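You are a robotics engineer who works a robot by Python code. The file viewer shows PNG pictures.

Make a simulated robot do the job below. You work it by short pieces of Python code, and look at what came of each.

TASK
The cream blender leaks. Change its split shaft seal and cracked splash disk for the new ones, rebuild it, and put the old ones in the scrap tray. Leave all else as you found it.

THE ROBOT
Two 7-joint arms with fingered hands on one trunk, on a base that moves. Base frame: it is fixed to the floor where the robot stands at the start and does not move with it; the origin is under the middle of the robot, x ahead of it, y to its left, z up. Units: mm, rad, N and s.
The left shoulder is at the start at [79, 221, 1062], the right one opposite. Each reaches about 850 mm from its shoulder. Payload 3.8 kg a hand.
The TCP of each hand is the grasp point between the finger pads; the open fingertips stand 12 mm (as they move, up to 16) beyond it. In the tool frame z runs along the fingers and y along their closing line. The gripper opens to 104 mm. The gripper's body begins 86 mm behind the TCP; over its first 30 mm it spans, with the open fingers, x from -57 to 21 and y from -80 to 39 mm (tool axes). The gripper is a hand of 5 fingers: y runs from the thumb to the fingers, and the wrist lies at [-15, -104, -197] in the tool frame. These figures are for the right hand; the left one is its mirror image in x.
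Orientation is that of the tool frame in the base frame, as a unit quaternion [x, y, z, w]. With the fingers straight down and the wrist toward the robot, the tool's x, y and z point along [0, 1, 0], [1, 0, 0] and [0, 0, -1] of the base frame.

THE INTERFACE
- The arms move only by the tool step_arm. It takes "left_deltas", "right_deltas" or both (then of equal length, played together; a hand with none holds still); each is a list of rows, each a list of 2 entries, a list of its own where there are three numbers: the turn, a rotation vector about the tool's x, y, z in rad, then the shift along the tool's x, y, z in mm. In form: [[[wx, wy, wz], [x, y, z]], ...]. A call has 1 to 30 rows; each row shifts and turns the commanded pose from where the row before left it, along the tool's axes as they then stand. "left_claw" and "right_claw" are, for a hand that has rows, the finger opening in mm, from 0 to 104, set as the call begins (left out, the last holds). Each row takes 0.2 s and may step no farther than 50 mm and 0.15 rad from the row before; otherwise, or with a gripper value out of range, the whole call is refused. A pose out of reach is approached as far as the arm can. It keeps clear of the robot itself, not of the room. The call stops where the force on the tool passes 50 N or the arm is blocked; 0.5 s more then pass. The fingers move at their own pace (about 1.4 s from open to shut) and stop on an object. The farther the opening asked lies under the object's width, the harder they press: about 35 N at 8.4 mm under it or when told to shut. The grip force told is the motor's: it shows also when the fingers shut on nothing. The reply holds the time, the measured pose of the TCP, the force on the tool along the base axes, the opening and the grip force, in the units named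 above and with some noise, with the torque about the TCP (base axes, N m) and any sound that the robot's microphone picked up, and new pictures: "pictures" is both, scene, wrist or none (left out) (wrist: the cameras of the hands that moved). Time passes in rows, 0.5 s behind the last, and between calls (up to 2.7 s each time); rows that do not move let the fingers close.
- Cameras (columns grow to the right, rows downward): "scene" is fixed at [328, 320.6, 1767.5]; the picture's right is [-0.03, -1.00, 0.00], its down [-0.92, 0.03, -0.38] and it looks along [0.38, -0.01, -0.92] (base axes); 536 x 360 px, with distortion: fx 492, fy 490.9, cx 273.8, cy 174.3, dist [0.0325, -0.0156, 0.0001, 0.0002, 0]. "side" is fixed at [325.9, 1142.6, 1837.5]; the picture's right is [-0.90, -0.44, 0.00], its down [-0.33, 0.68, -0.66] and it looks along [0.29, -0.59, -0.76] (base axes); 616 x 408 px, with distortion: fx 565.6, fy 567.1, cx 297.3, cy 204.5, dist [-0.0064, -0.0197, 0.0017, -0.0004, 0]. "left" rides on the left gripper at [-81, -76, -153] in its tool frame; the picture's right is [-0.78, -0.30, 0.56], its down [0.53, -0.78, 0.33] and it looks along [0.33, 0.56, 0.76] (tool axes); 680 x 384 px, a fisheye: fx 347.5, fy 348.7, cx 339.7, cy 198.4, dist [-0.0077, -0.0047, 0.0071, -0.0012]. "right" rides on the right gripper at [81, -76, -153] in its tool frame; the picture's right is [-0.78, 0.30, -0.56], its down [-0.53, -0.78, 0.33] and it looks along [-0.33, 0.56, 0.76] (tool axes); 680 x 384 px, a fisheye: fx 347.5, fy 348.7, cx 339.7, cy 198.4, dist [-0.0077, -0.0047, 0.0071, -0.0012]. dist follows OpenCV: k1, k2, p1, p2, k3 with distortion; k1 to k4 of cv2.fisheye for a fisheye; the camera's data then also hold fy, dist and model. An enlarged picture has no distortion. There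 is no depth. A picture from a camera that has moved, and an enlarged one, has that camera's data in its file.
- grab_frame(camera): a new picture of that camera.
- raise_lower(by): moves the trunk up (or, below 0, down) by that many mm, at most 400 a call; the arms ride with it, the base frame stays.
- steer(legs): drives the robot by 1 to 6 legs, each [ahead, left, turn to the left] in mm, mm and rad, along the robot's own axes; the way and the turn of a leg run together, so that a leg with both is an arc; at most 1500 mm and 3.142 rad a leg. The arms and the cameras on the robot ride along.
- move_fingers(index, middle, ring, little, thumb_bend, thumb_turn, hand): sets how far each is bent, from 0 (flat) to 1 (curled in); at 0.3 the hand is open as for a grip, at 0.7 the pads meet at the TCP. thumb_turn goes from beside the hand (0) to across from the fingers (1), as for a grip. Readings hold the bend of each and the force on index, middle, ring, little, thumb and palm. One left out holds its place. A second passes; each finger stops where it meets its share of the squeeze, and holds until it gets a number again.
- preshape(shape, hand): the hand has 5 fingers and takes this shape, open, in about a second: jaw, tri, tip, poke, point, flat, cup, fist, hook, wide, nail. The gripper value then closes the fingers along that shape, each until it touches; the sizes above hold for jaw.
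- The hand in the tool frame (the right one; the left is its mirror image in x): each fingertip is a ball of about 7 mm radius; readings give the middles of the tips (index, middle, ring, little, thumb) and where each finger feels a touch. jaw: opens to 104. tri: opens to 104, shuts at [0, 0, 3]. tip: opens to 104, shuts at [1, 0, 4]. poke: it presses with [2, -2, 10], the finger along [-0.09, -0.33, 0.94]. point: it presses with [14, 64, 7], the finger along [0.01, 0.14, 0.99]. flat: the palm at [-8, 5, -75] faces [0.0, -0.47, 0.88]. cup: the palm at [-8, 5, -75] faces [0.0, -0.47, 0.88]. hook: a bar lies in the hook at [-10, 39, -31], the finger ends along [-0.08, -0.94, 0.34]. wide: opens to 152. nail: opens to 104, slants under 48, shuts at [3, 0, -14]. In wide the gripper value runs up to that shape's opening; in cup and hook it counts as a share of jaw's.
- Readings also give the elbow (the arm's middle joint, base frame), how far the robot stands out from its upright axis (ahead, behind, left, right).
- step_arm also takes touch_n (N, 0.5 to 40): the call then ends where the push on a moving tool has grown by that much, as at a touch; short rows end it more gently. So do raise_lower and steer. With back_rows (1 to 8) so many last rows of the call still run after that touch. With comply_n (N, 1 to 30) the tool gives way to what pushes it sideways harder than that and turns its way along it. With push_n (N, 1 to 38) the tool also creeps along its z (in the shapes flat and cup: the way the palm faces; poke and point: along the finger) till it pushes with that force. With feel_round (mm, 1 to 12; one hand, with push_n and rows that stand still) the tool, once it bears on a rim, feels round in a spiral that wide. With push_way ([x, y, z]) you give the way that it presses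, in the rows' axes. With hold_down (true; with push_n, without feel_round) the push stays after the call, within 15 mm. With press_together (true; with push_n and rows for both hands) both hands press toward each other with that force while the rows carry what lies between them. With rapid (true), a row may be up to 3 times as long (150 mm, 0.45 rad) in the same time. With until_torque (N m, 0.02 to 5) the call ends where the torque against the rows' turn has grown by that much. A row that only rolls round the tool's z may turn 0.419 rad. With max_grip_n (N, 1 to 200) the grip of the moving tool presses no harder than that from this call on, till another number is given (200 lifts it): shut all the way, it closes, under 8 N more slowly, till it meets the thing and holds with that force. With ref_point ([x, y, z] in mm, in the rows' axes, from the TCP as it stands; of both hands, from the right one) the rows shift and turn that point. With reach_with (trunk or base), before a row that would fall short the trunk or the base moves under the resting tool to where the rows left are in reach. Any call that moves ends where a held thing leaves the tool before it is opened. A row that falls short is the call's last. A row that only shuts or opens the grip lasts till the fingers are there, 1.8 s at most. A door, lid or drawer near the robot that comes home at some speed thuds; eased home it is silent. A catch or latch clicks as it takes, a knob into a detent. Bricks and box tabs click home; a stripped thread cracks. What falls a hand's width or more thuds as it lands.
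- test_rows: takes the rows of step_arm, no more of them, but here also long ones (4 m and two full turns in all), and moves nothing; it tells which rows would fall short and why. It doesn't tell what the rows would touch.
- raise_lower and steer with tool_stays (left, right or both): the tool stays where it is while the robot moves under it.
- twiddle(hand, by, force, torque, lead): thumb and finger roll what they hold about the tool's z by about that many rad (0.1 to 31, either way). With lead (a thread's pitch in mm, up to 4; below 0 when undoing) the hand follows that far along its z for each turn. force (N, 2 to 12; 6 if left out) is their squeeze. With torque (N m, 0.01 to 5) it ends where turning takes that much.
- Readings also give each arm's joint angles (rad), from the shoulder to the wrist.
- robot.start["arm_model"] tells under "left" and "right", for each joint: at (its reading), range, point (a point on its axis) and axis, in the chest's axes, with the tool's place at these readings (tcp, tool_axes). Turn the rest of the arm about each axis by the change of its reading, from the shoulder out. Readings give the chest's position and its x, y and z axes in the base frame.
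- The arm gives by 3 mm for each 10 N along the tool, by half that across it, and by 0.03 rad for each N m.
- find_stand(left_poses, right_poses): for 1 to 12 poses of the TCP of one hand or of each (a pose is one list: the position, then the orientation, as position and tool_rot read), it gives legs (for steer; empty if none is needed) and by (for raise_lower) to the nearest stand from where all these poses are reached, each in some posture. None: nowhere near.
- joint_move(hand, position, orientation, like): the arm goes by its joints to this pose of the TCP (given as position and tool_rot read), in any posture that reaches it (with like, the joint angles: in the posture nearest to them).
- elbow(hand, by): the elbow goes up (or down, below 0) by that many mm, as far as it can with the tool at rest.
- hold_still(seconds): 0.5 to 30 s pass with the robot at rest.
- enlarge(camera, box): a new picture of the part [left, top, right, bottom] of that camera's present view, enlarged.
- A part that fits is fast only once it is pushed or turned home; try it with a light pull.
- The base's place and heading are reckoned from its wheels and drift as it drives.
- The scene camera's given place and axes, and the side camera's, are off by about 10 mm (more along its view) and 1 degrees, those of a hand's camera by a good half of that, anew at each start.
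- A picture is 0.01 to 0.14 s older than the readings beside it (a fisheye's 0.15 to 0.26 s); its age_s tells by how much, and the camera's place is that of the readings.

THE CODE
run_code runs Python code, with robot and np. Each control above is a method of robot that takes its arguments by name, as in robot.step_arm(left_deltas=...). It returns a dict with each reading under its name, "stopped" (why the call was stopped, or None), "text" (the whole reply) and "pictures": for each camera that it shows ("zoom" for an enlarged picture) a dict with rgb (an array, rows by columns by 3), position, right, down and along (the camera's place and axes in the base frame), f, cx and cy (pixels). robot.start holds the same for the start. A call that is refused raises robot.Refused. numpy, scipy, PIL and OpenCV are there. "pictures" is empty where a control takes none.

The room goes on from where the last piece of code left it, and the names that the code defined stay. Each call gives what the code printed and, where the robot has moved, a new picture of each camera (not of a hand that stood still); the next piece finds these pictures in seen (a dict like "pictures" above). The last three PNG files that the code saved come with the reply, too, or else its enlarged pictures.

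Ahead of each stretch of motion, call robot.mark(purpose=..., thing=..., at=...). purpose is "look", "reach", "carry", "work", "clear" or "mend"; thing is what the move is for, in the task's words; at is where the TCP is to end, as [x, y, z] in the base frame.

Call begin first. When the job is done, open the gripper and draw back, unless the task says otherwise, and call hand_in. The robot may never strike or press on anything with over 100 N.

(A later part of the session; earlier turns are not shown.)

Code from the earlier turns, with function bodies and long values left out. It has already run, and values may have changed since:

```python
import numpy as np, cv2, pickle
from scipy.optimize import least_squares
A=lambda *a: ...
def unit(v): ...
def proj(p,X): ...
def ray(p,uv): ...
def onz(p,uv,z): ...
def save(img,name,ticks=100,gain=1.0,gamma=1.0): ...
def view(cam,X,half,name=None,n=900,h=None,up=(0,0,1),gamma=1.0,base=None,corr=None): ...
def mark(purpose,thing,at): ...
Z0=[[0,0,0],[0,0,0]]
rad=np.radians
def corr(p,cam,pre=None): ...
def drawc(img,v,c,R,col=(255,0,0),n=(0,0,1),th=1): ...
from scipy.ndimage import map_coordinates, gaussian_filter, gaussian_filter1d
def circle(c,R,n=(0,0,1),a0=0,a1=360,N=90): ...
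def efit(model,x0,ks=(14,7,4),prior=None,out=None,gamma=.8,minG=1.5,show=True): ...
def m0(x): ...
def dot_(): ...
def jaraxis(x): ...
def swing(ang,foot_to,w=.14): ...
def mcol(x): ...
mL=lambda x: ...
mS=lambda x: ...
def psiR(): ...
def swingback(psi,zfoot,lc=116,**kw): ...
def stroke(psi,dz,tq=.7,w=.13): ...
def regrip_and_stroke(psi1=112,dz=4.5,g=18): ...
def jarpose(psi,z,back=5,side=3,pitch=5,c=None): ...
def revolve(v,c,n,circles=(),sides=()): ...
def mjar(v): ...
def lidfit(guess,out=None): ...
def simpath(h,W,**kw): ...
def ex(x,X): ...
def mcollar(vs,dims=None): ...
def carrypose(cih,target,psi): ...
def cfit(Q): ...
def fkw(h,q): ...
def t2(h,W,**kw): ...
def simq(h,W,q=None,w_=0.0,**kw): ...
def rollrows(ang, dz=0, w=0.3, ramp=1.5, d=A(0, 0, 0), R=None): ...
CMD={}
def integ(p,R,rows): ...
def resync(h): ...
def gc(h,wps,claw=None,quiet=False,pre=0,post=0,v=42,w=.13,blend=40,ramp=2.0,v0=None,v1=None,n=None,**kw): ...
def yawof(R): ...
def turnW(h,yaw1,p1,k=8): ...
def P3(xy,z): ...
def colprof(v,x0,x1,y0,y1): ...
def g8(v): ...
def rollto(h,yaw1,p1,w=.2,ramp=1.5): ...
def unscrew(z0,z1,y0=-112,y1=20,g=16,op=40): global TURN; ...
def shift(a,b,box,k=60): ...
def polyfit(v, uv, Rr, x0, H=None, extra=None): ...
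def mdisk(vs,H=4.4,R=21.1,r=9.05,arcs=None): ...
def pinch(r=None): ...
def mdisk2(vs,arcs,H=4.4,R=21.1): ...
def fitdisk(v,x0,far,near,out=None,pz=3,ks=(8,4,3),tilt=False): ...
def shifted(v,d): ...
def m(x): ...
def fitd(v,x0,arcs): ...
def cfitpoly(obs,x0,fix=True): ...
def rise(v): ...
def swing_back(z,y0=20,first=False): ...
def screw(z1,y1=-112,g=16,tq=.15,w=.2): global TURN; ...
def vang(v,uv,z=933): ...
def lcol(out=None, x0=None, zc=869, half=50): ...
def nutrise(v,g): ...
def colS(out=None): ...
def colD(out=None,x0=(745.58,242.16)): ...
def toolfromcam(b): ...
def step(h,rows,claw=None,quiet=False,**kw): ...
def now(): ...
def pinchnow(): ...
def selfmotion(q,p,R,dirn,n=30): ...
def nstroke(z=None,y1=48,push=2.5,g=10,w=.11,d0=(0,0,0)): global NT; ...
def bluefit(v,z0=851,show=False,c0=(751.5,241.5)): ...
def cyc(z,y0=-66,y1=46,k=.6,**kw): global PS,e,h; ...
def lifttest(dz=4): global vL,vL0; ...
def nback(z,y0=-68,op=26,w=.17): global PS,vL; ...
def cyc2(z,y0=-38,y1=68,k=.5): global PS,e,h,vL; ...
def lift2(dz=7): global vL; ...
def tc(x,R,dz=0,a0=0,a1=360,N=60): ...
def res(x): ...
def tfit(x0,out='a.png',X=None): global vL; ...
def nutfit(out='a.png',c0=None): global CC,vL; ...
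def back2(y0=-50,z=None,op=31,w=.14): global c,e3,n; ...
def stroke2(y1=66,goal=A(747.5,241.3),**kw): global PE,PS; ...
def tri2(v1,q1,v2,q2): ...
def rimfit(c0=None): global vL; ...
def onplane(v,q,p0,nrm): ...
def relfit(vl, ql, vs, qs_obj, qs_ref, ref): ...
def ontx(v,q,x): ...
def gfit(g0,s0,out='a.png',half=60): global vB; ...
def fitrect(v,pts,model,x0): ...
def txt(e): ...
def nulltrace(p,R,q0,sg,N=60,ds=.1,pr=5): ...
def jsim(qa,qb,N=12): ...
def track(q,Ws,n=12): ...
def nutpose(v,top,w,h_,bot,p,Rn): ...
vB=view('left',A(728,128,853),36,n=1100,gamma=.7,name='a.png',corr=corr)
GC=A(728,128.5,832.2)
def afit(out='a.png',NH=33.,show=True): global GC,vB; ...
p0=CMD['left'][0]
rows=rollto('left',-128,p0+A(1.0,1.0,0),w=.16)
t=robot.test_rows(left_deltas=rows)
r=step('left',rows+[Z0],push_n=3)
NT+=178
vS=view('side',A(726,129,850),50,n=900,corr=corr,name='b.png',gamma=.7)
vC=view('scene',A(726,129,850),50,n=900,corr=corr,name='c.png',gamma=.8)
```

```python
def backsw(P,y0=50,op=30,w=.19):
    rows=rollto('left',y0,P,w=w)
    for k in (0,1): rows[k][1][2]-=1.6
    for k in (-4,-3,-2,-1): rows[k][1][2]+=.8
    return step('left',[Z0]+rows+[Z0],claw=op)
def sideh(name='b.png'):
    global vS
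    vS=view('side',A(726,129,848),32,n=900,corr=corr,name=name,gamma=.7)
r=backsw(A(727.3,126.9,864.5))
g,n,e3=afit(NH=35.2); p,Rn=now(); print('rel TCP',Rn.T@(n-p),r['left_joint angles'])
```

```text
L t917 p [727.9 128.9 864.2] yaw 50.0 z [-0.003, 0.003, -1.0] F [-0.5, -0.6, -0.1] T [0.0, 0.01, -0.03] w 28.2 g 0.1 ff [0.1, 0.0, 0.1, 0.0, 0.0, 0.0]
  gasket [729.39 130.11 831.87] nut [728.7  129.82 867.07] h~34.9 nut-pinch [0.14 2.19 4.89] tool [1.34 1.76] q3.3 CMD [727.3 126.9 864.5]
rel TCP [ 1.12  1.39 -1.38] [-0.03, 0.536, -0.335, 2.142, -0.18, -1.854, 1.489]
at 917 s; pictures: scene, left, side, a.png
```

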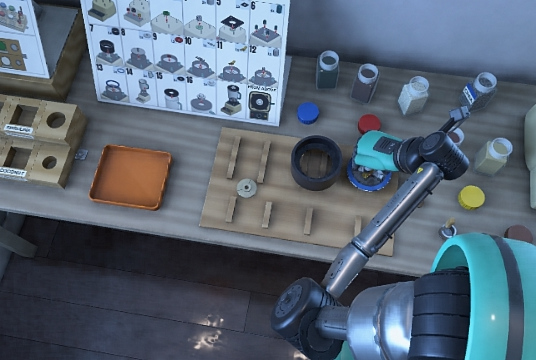

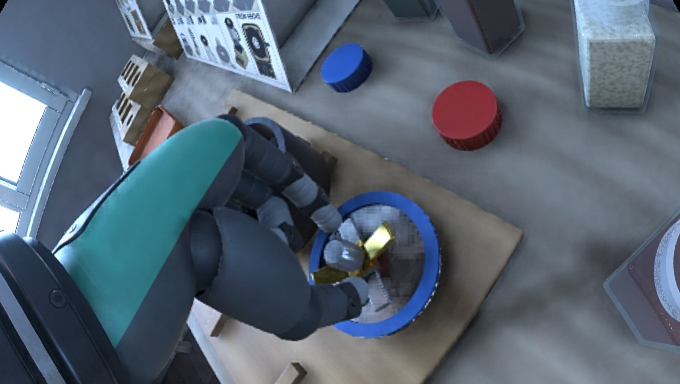

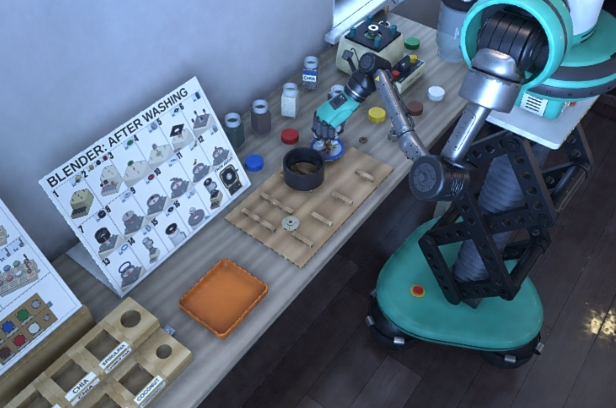

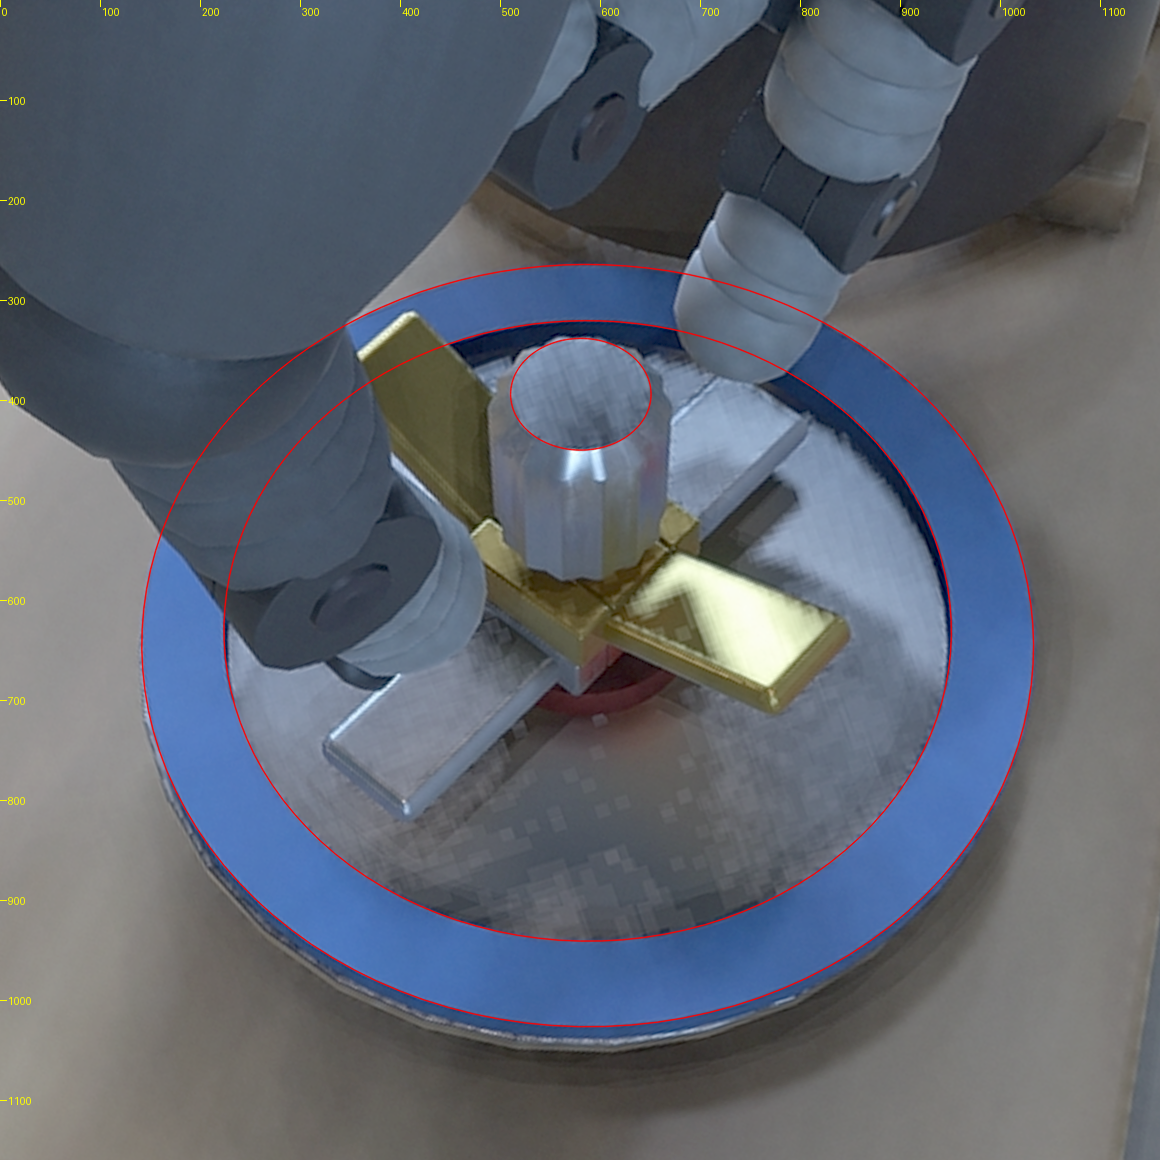

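```python
def turn(dt,PE,y1=-128,push=3,g=10,w=.16,**kw):
    global NT
    y0=yawof(CMD['left'][1]); sv=CMD['left']; R0=sv[1]
    first=[[0.,0.,0.],[float(k) for k in dt]]
    CMD['left']=(sv[0]+R0@A(dt),R0); rows=rollto('left',y1,P3(PE,CMD['left'][0][2]),w=w); CMD['left']=sv
    r=step('left',[first,Z0]+rows+[Z0],claw=0,max_grip_n=g,push_n=push,**kw); NT+=y0-yawof(CMD['left'][1])
    print('   NT',round(NT),'touch',r.get('left_touch'),A(r['left_fingertips'])[[0,4]].tolist(),r['left_finger forces']); return r
r=turn((-.2,-.2,2.5),A(727.4,127.9))
g,n,e3=afit(NH=34.8); p,Rn=now(); print('rel TCP',Rn.T@(n-p),r['left_joint angles'])
vS=view('side',A(726,129,850),50,n=900,corr=corr,name='b.png',gamma=.7)
```

```text
L t922 p [727.1 128.  859.9] yaw -128.1 z [0.001, 0.002, -1.0] F [-4.5, -1.8, 2.5] T [-0.08, 0.04, 0.05] w 8.2 g 10.1 ff [12.8, 0.1, 0.0, 0.1, 9.1, 0.0]
   NT 356 touch [[-1.9, 5.5, 5.1], None, None, None, [-1.9, -8.6, 2.1]] [[-2.7, 9.8, 5.5], [-1.7, -13.7, 3.4]] [12.8, 0.1, 0.0, 0.1, 9.1, 0.0]
  gasket [728.2  130.85 831.2 ] nut [727.27 131.06 866.  ] h~34.4 nut-pinch [-0.29 -1.59 10.37] tool [0.67 1.44] q3.1 CMD [727.4  127.9  859.15]
rel TCP [-1.44 -0.51 -5.92] [0.424, 0.984, -0.571, 1.583, 1.669, -1.555, -1.712]
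at 922 s; pictures: scene, left, side, a.png, b.png
```

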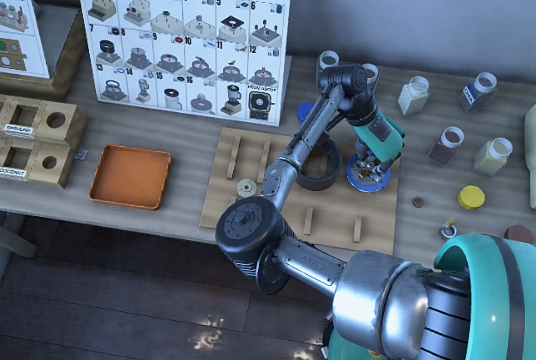

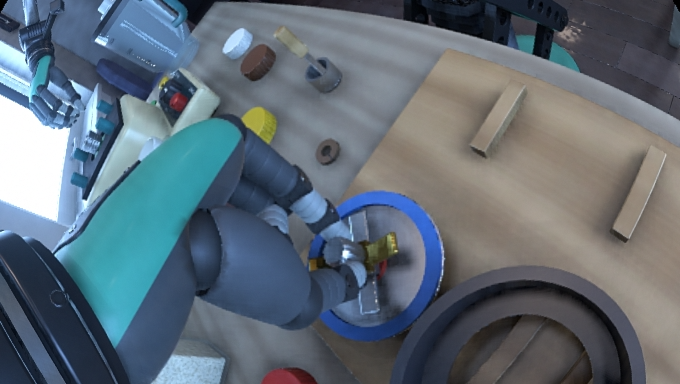

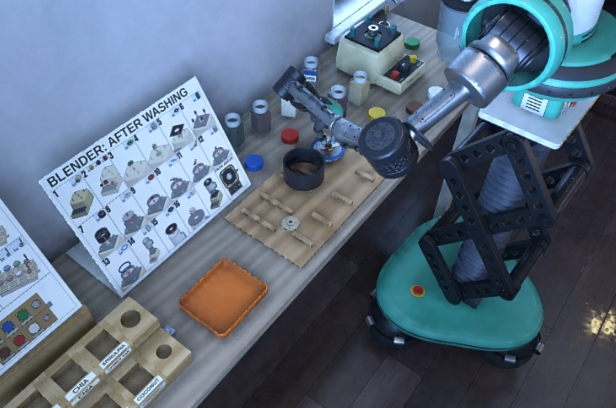

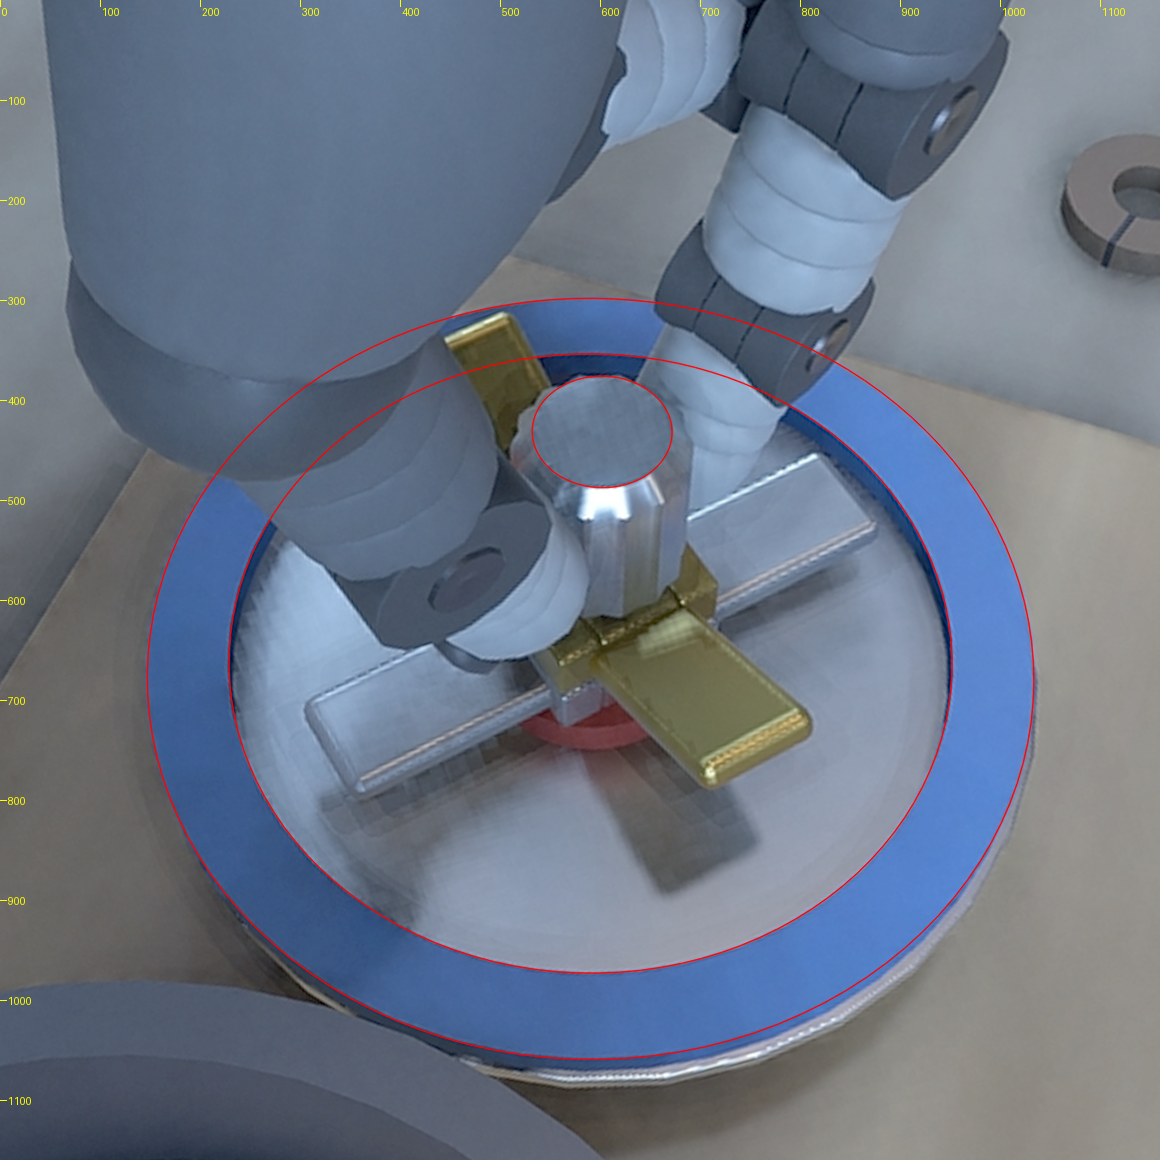

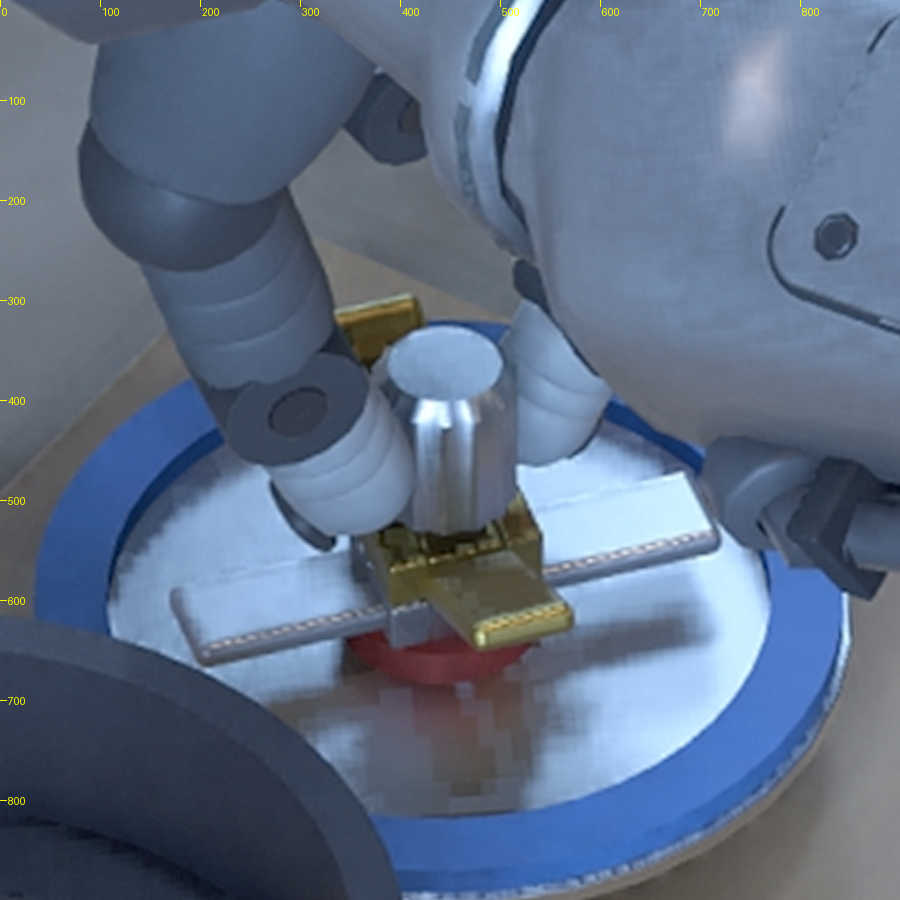

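```python
NHv=34.4; PSv=A(727.3,127.6)
def sidenut(name='b.png'):
    # height of the nut top over the seal, from the side camera
    global vS
    vS=view('side',A(726,130,848),40,n=900,corr=corr,name=name,gamma=.7)
    im=gaussian_filter(g8(vS).astype(float),(1.5,1.5,0)); red=(im[...,0]-im[...,2])/(im.sum(2)+20)
    m=(red>.07)&(im[...,0]>im[...,1]*1.35); m[:560]=0; lab,k=ndi_label(m); 
    if k==0: return None
    i=np.argmax(np.bincount(lab.ravel())[1:])+1; ys,xs=np.nonzero(lab==i); yb=np.percentile(ys,99.5); xb=xs[ys>yb-8].mean()
    gr=im.mean(2); G=np.gradient(gr); best=(-1,); t=np.linspace(0,2*np.pi,48,endpoint=False); a=6.2*11.4; b=a*.665
    for cx in range(int(xb)-22,int(xb)+23):
        for cy in range(int(yb)-425,int(yb)-335):
            u=np.round(cx+a*np.cos(t)).astype(int); v=np.round(cy+b*np.sin(t)).astype(int); nn=unit(np.c_[np.cos(t)/a,np.sin(t)/b])
            s=np.mean(np.clip(-(G[1][v,u]*nn[:,0]+G[0][v,u]*nn[:,1]),-4,4))
            if s>best[0]: best=(s,cx,cy)
    h=((yb-best[2])/11.25-11.45*.675)/.737
    print('   side: seal',round(xb),round(yb),'nut',best[1:],'q%.1f'%best[0],'nut top over plate %.2f'%h); return h
from scipy.ndimage import label as ndi_label
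sidenut()
def cycle(zmin=861,push=2.2,g_=10,y1=-128,**kw):
    global NHv,PSv,r
    r=backsw(P3(PSv,864.5))
    if r['stopped']: return False
    g,n,e3=afit(NH=NHv,out='a.png'); p,Rn=now(); e=Rn.T@(n-p); d=e-A(1.3,1.6,0); print('   rel TCP',e)
    if np.hypot(d[0],d[1])>4.5: print('off centre'); return False
    dz=min(e[2]+3.5,p[2]-zmin); dt=A(.9*d[0],.9*d[1],dz); PSv=(CMD['left'][0]+CMD['left'][1]@dt)[:2]
    PE=PSv+np.clip((A(727.3,127.2)-PSv)*.5,-.8,.8); 
    r=turn(dt,PE,push=push,g=g_,y1=y1,**kw); NHv-=.4; PSv=PE.copy()
    g,n,e3=afit(NH=NHv,out='c.png'); h=sidenut(); return not r['stopped']
cycle()
```

```text
side: seal 445 742 nut (450, 317) q3.0 nut top over plate 40.77
L t927 p [729.2 129.6 863.7] yaw 50.1 z [-0.003, 0.003, -1.0] F [0.6, 0.2, -0.7] T [0.01, 0.01, 0.0] w 30.6 g 0.1 ff [0.1, 0.0, 0.0, 0.0, 0.0, 0.1]
  gasket [726.7  129.08 830.41] nut [725.95 129.34 864.81] h~34.8 nut-pinch [-2.95 -0.07  5.49] tool [ 2.26 -1.95] q3.6 CMD [727.3 127.6 864.5]
   rel TCP [ 2.39 -2.79 -2.29]
off centre
at 927 s; pictures: scene, left, side, b.png, a.png
```

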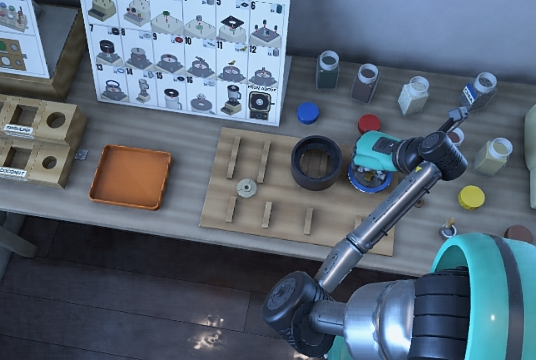

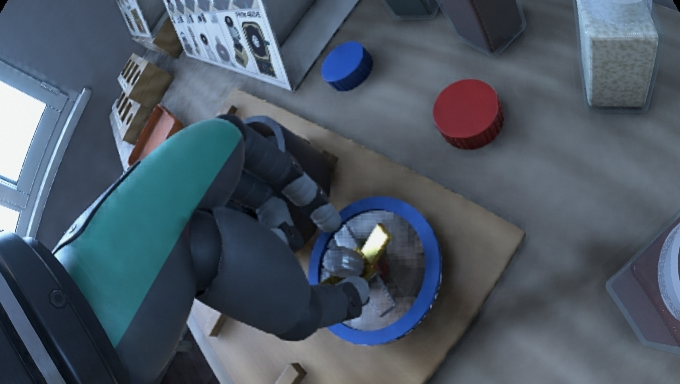

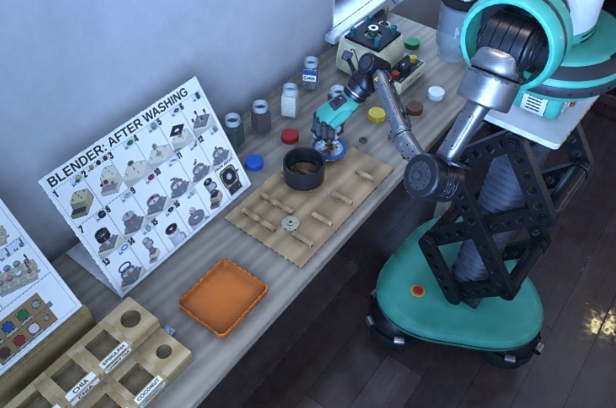

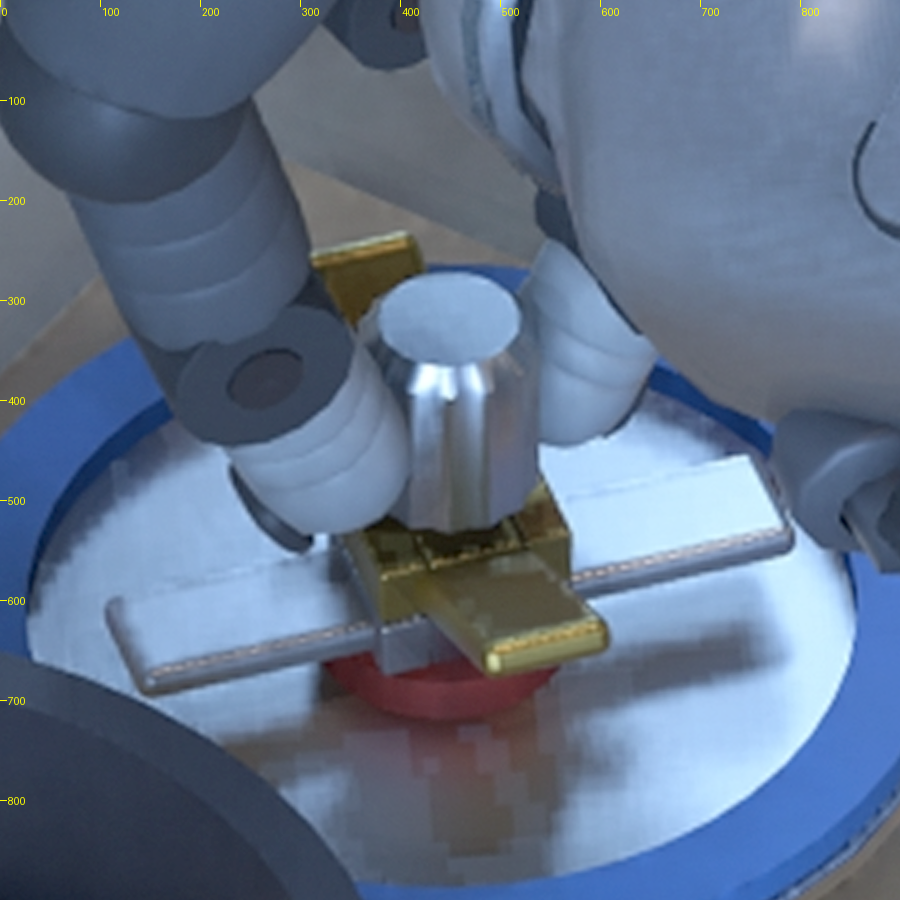

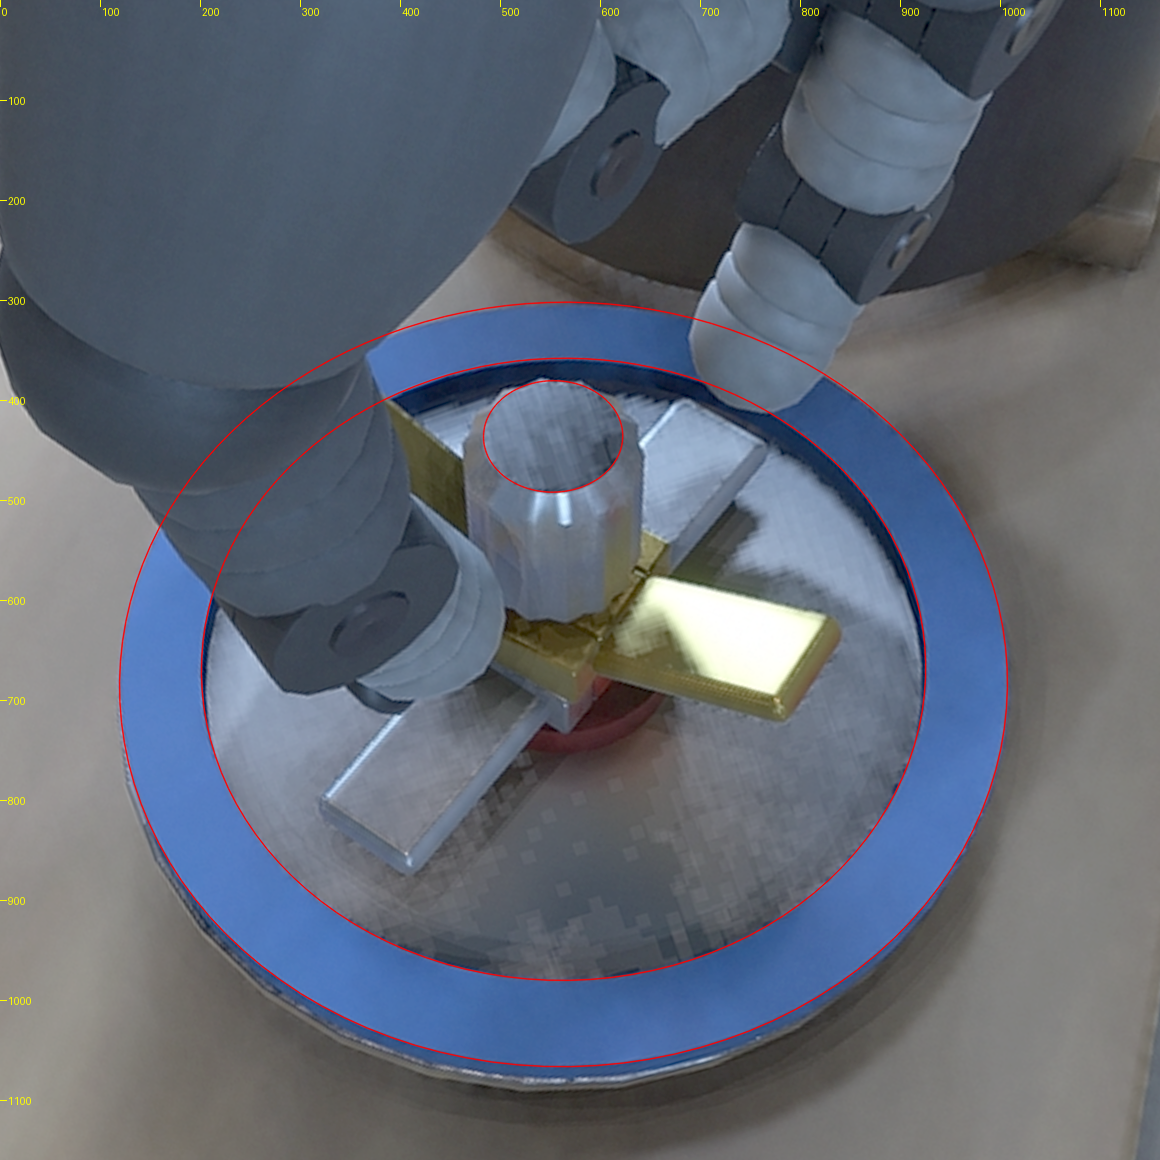

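```python
def backsw(P,y0=50,op=28,w=.19,up=7):
    p0=CMD['left'][0]; sv=CMD['left']; top=max(P[2],867.5)
    CMD['left']=(P3(p0,top),sv[1]); rows=rollto('left',y0,P3(P,top),w=w); CMD['left']=sv
    h=top-p0[2]; first=[[0.,0.,0.],[0.,0.,-.45*h]]; rows[0][1][2]-=.45*h; rows[1][1][2]-=.1*h
    for k in (-3,-2,-1): rows[k][1][2]+=(top-P[2])/3
    return step('left',[Z0,first]+rows+[Z0],claw=op)
def sidenut(name='b.png'):
    global vS
    vS=view('side',A(726,130,848),40,n=900,corr=corr,name=name,gamma=.7)
    im=gaussian_filter(g8(vS).astype(float),(1.5,1.5,0)); red=(im[...,0]-im[...,1])/(im.sum(2)+20); Gy=np.gradient(red,axis=0); best=(-1,)
    t=np.linspace(rad(40),rad(140),40); a=11.45*11.2; b=a*.675
    for cx in range(390,511):
        for cy in range(570,691):
            s=-Gy[np.round(cy+b*np.sin(t)).astype(int),np.round(cx+a*np.cos(t)).astype(int)].mean()
            if s>best[0]: best=(s,cx,cy)
    _,xb,yb=best; gr=im.mean(2); G=np.gradient(gr); best=(-1,); t=np.linspace(0,2*np.pi,48,endpoint=False); a=6.2*11.4; b=a*.665; nn=unit(np.c_[np.cos(t)/a,np.sin(t)/b])
    for cx in range(xb-18,xb+19):
        for cy in range(yb-335,yb-260):
            u=np.round(cx+a*np.cos(t)).astype(int); v=np.round(cy+b*np.sin(t)).astype(int)
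            s=np.mean(np.clip(-(G[1][v,u]*nn[:,0]+G[0][v,u]*nn[:,1]),-4,4))
            if s>best[0]: best=(s,cx,cy)
    h=(yb-best[2])/11.25/.737; X=onz(vS,A([[xb,yb*1.]]),828.5)[0]
    print('   side: seal',xb,yb,X[:2],'nut',best[1:],'q%.1f'%best[0],'nut top over plate %.2f'%h); return h
def fwd(zmin=861,push=2.2,g_=10,y1=-128,lim=5,fit=True,**kw):
    global NHv,PSv,r
    g,n,e3=afit(NH=NHv,out='a.png'); p,Rn=now(); e=Rn.T@(n-p); d=e-A(1.3,1.6,0); print('   rel TCP',e)
    if np.hypot(d[0],d[1])>lim: print('off centre'); return False
    dz=min(e[2]+3.5,p[2]-zmin); dt=A(.9*d[0],.9*d[1],dz); PSv=(CMD['left'][0]+CMD['left'][1]@dt)[:2]
    if np.hypot(d[0],d[1])>2.5: step('left',[[[0.,0.,0.],[float(dt[0]),float(dt[1]),0.]]],quiet=True); dt[:2]=0
    PE=PSv+A(.3,.5)+np.clip((A(727.0,126.6)-PSv)*.4,-1,1)
    r=turn(dt,PE,push=push,g=g_,y1=y1,**kw); NHv-=.4; PSv=PE-A(.8,1.2)
    g,n,e3=afit(NH=NHv,out='c.png'); h=sidenut(); return not r['stopped']
NHv=34.5; fwd()
```

```text
gasket [726.7  129.1  830.41] nut [726.03 129.46 864.91] h~35.1 nut-pinch [-2.88  0.05  5.59] tool [ 2.28 -1.81] q3.1 CMD [727.3 127.6 864.5]
   rel TCP [ 2.41 -2.65 -2.38]
L t933 p [725.8 128.5 858.9] yaw -128.3 z [-0.004, -0.001, -1.0] F [-1.1, 0.2, 2.4] T [0.02, 0.01, 0.01] w 11.6 g 9.9 ff [9.7, 0.1, 0.0, 0.1, 9.1, 0.0]
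   NT 534 touch [[-0.7, 5.6, 4.0], None, None, None, [-0.3, -8.8, 1.9]] [[-0.4, 11.2, 3.6], [-0.2, -13.7, 2.0]] [9.7, 0.1, 0.0, 0.1, 9.1, 0.0]
  gasket [728.54 127.9  832.47] nut [727.72 128.03 866.57] h~33.8 nut-pinch [ 0.59 -2.28  8.88] tool [1.8  1.44] q3.0 CMD [725.37 126.33 858.18]
   side: seal 439 616 [726.6  131.02] nut (445, 298) q3.0 nut top over plate 38.35
at 933 s; pictures: scene, left, side, a.png, c.png, b.png
```

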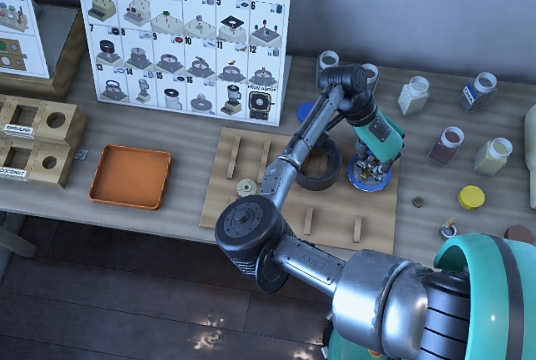

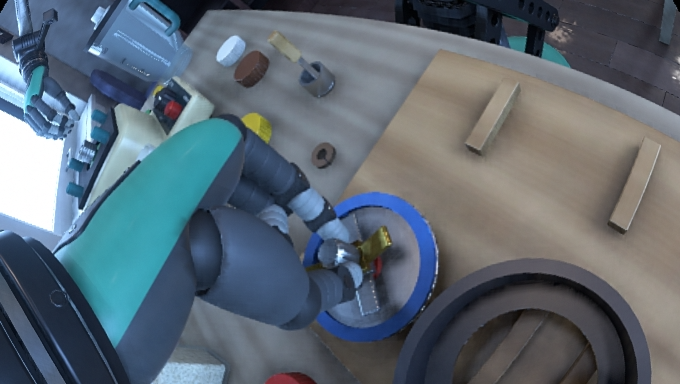

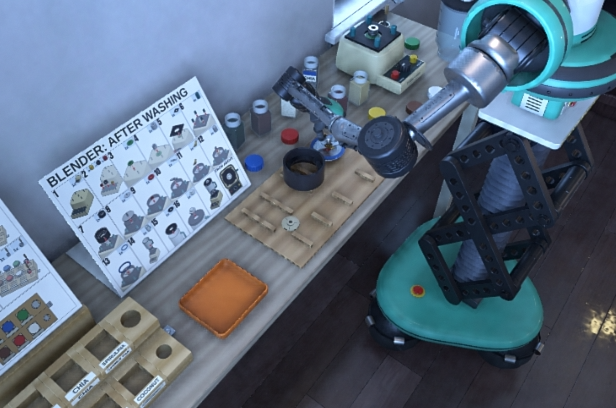

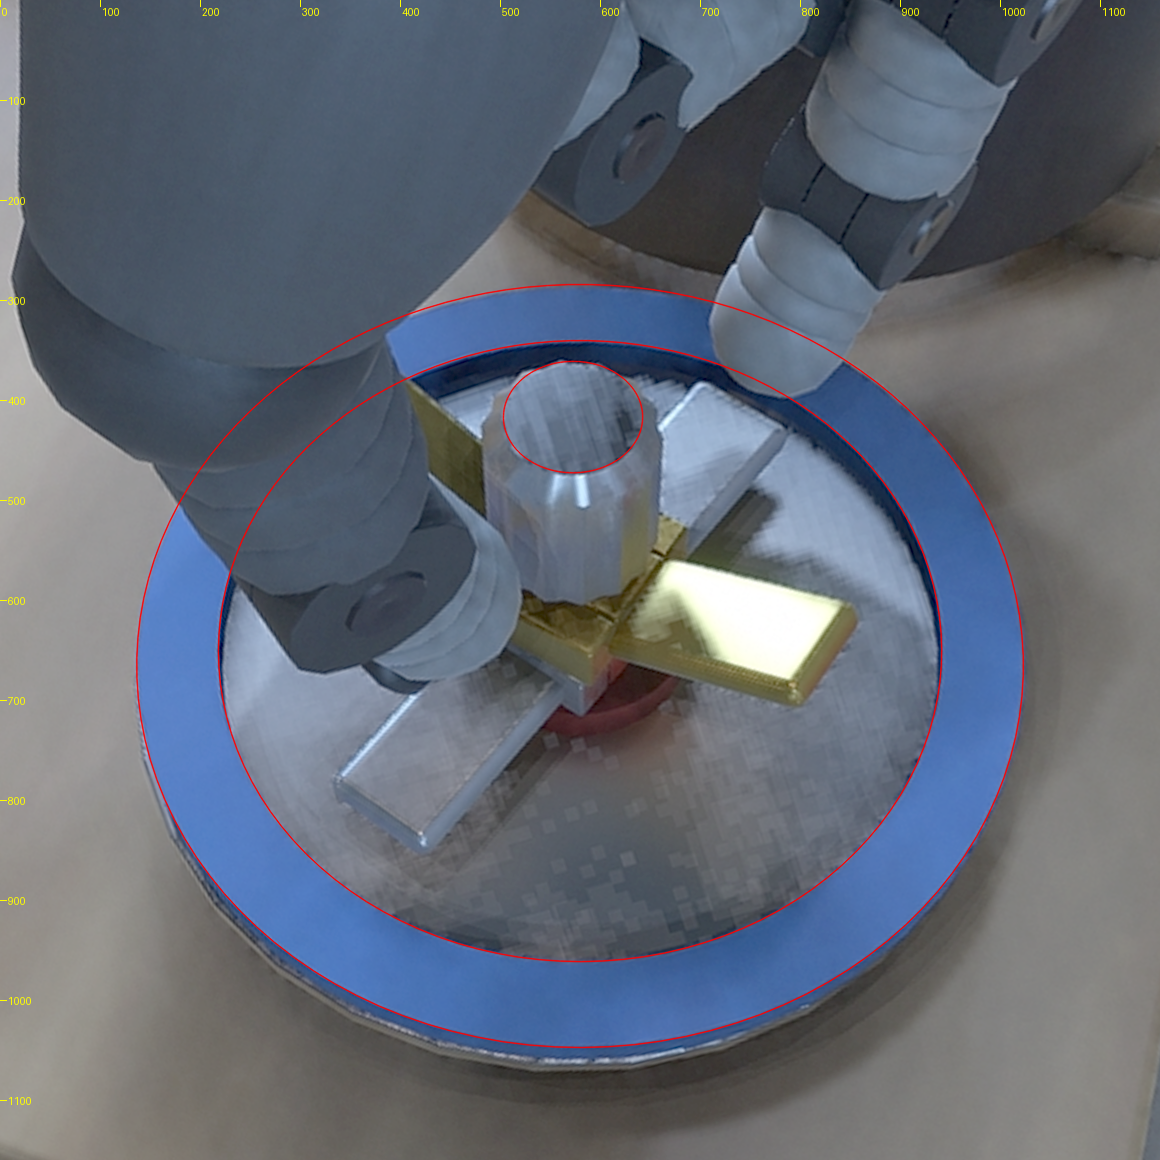

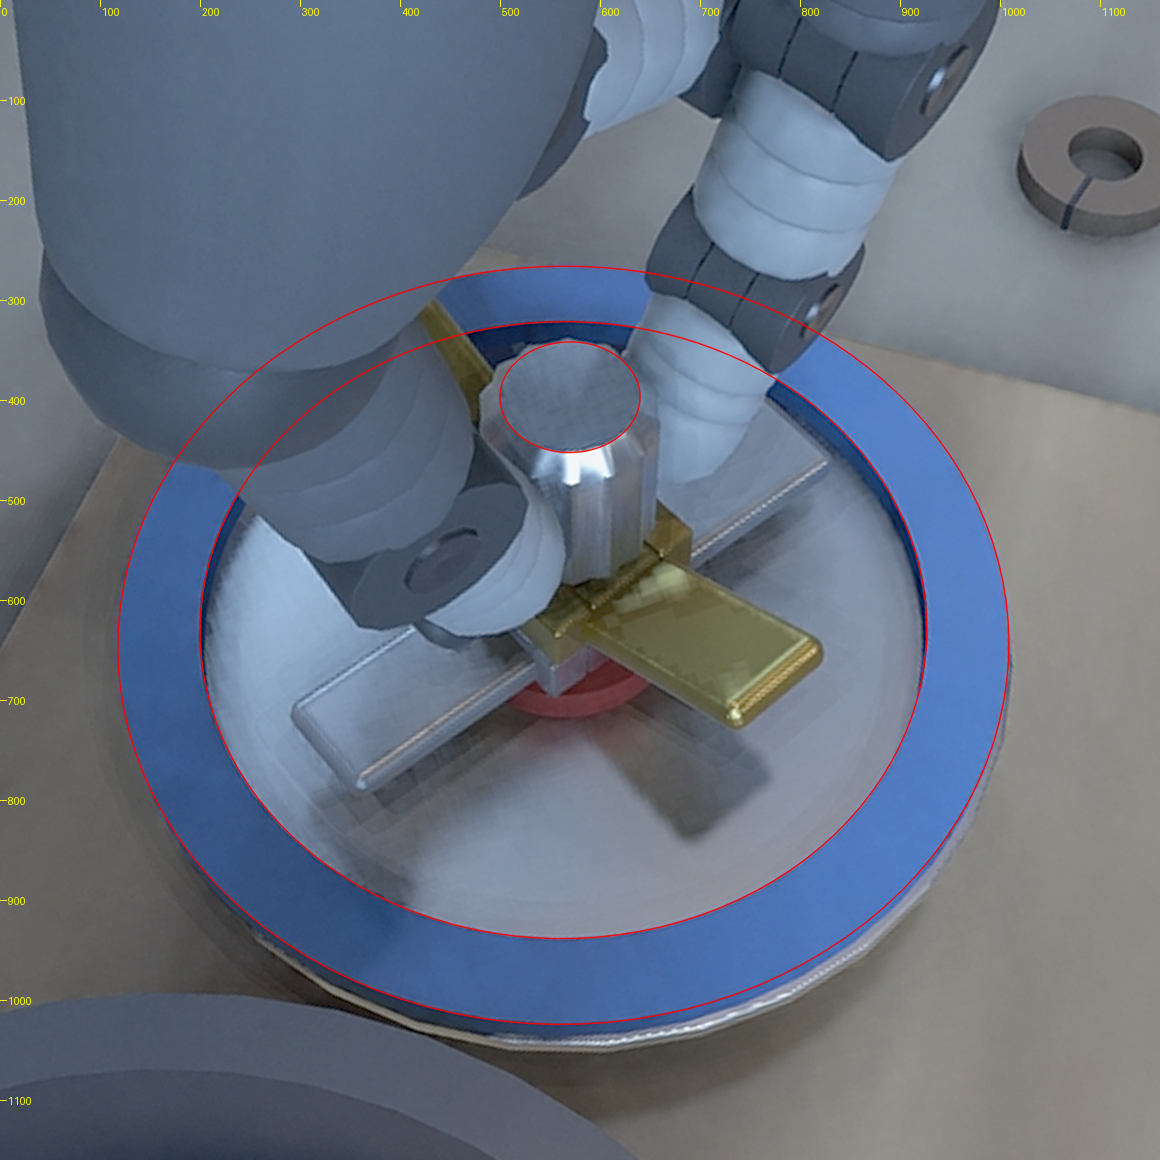

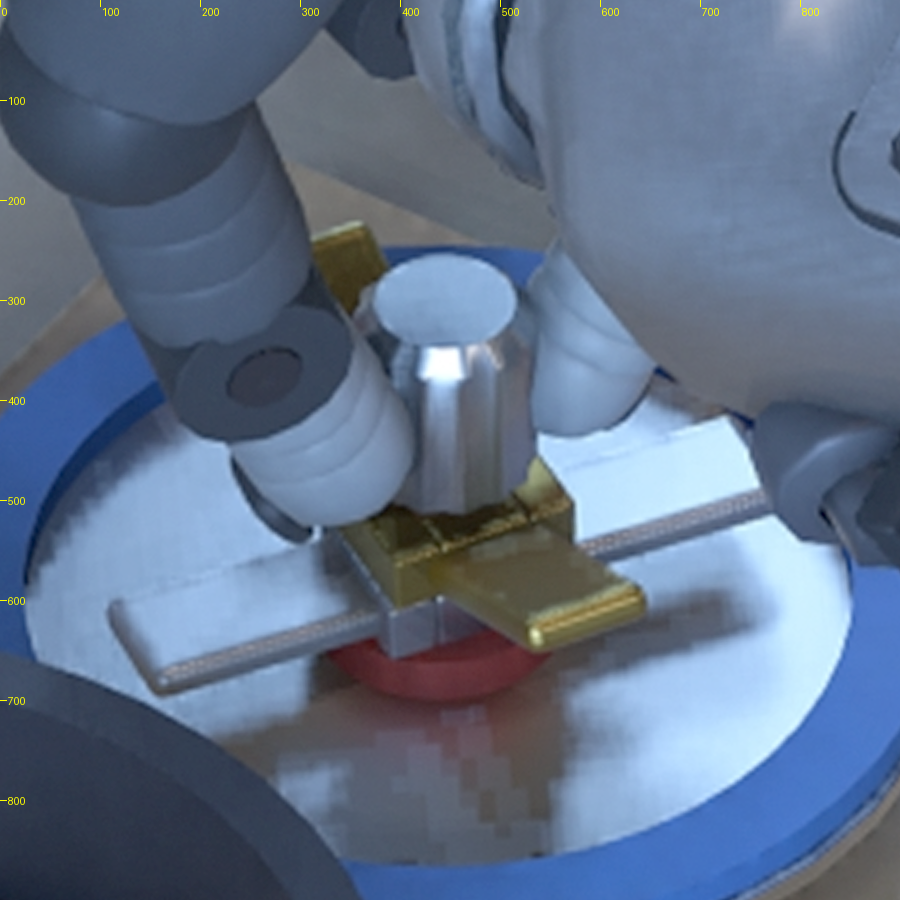

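```python
def topfit(v,X0,R=6.2,du=22,dv=30):
    im=gaussian_filter(g8(v).astype(float).mean(2),1.5); G=np.gradient(im); q0=proj(v,circle(X0,R,N=60)); c0=proj(v,X0); t=np.roll(q0,-1,0)-np.roll(q0,1,0); nn=unit(np.c_[t[:,1],-t[:,0]]); best=(-1,)
    def sc(d):
        u=q0+d; return np.mean(np.minimum(np.abs(map_coordinates(G[1],[u[:,1],u[:,0]],order=1)*nn[:,0]+map_coordinates(G[0],[u[:,1],u[:,0]],order=1)*nn[:,1]),3.5))
    for a in range(-du,du+1,2):
        for b in range(-dv,dv+1,2):
            s=sc(A(a,b*1.))
            if s>best[0]: best=(s,A(a,b*1.))
    d0=best[1]
    for a in np.arange(-2,2.1,.5):
        for b in np.arange(-2,2.1,.5):
            s=sc(d0+A(a,b))
            if s>best[0]: best=(s,d0+A(a,b))
    return c0+best[1],best[0]
NZ=866.
def nutz(name='b.png'):
    global vS,vC,NZ
    X0=A(726.3,131,NZ)
    vS=view('side',X0-A(0,0,12),30,n=700,corr=corr,gamma=.7); vC=view('scene',X0-A(0,0,12),30,n=700,corr=corr,gamma=.7)
    a,sa=topfit(vS,X0,du=36,dv=40); d=ray(vS,a[None])[0]; X1=vS['position']+d*(NZ-vS['position'][2])/d[2]
    b,sb=topfit(vC,X1,du=20,dv=20); X,e=tri2(vS,a,vC,b)
    i1=g8(vS).copy(); drawc(i1,vS,onz(vS,a[None],X[2])[0],6.2); i2=g8(vC).copy(); drawc(i2,vC,onz(vC,b[None],X[2])[0],6.2); save(np.hstack([i1,i2]),name)
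    print('   nut top',X,'gap %.2f q %.1f %.1f'%(e,sa,sb)); return X
X=nutz()
```

```text
nut top [726.58 129.73 865.06] gap 0.09 q 3.4 2.7
at 933 s; pictures: b.png
```

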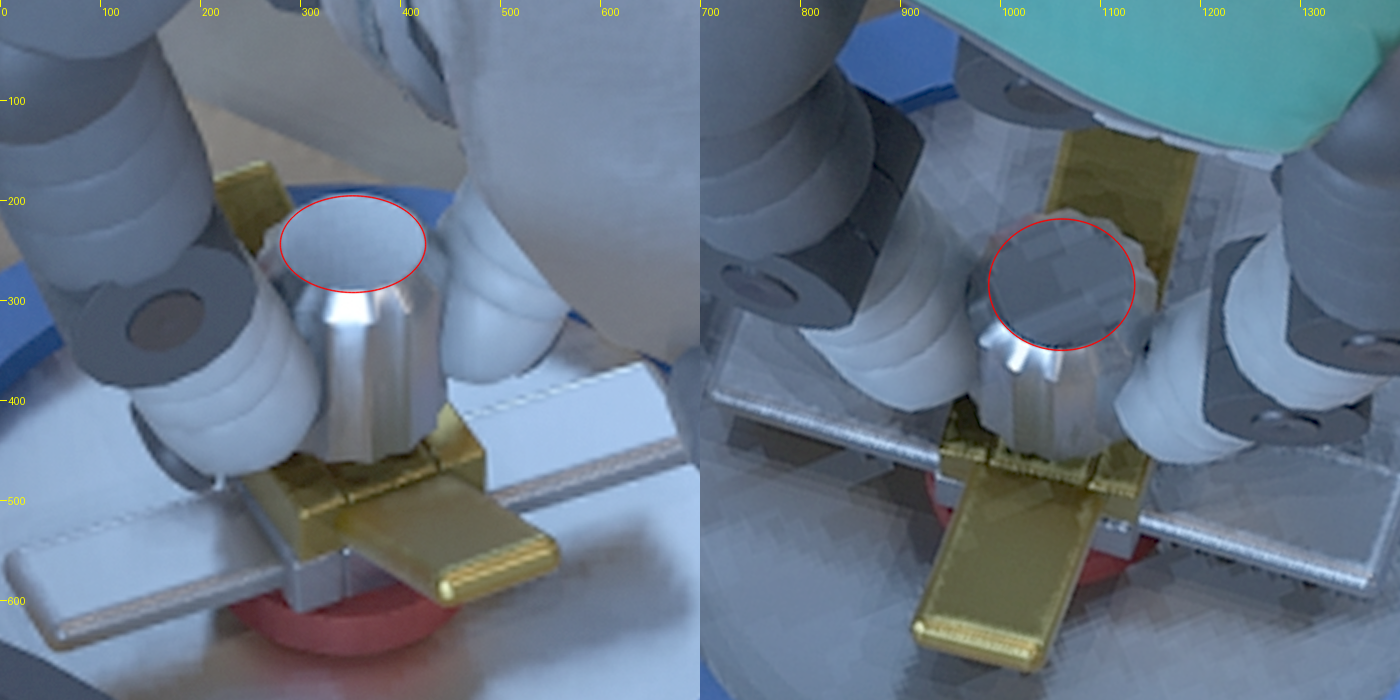

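```python
v1=view('side',A(726,129,850),50,n=900,corr=corr); v2=view('scene',A(726,129,850),50,n=900,corr=corr)
print('after stroke 1',tri2(v1,(438,346),v2,(435,384)))
def fwd(zmin=861,push=2.2,g_=10,y1=-128,lim=5,**kw):
    global NHv,PSv,r,NZ
    g,n,e3=afit(NH=NHv,out='a.png'); p,Rn=now(); e=Rn.T@(n-p); d=e-A(1.3,1.6,0); print('   rel TCP',e)
    if np.hypot(d[0],d[1])>lim: print('off centre'); return False
    dz=min(e[2]+3.5,p[2]-zmin); dt=A(.9*d[0],.9*d[1],dz); PSv=(CMD['left'][0]+CMD['left'][1]@dt)[:2]
    if np.hypot(d[0],d[1])>2.5: step('left',[[[0.,0.,0.],[float(dt[0]),float(dt[1]),0.]]],quiet=True); dt[:2]=0
    PE=PSv+A(.3,.5)+np.clip((A(726.3,126.0)-PSv)*.4,-1,1)
    r=turn(dt,PE,push=push,g=g_,y1=y1,**kw); PSv=PE+A(.3,-.6)
    g,n,e3=afit(NH=NHv-.4,out='c.png'); X=nutz(); NZ=X[2]; NHv=NZ-831.0; return not r['stopped']
def cycle(**kw):
    global r
    r=backsw(P3(PSv,864.5))
    return False if r['stopped'] else fwd(**kw)
NZ=865.; NHv=34.1; PSv=A(725.8,125.8); cycle()
```

```text
after stroke 1 (array([726.84, 130.35, 866.25]), np.float64(0.03597516560896906))
L t938 p [726.9 128.9 866. ] yaw 50.1 z [-0.004, -0.001, -1.0] F [-0.7, 0.4, 0.3] T [-0.01, -0.02, 0.0] w 28.1 g 0.0 ff [0.1, 0.0, 0.0, 0.0, 0.0, 0.0]
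  gasket [728.05 128.68 830.06] nut [727.37 129.19 864.16] h~34.8 nut-pinch [1.11 2.5  3.31] tool [0.78 2.63] q3.6 CMD [725.84 125.77 864.5 ]
   rel TCP [0.56 2.57 0.23]
L t943 p [727.3 126.5 860.4] yaw -128.2 z [-0.008, 0.003, -1.0] F [-1.7, 0.1, 1.2] T [0.02, 0.01, -0.01] w 7.4 g 9.8 ff [10.8, 0.0, 0.0, 0.1, 10.1, 0.1]
   NT 712 touch [[-1.1, 6.0, 3.4], None, None, None, [-0.1, -9.7, 2.5]] [[-0.5, 10.1, 4.5], [0.5, -14.2, 4.0]] [10.8, 0.0, 0.0, 0.1, 10.1, 0.1]
  gasket [729.62 129.58 831.52] nut [728.72 129.7  865.22] h~33.4 nut-pinch [-1.08 -1.2   9.03] tool [-0.19  1.61] q2.9 CMD [726.96 126.52 860.4 ]
   nut top [726.63 130.8  864.97] gap 0.27 q 3.4 2.9
at 943 s; pictures: scene, left, side, a.png, c.png, b.png
```

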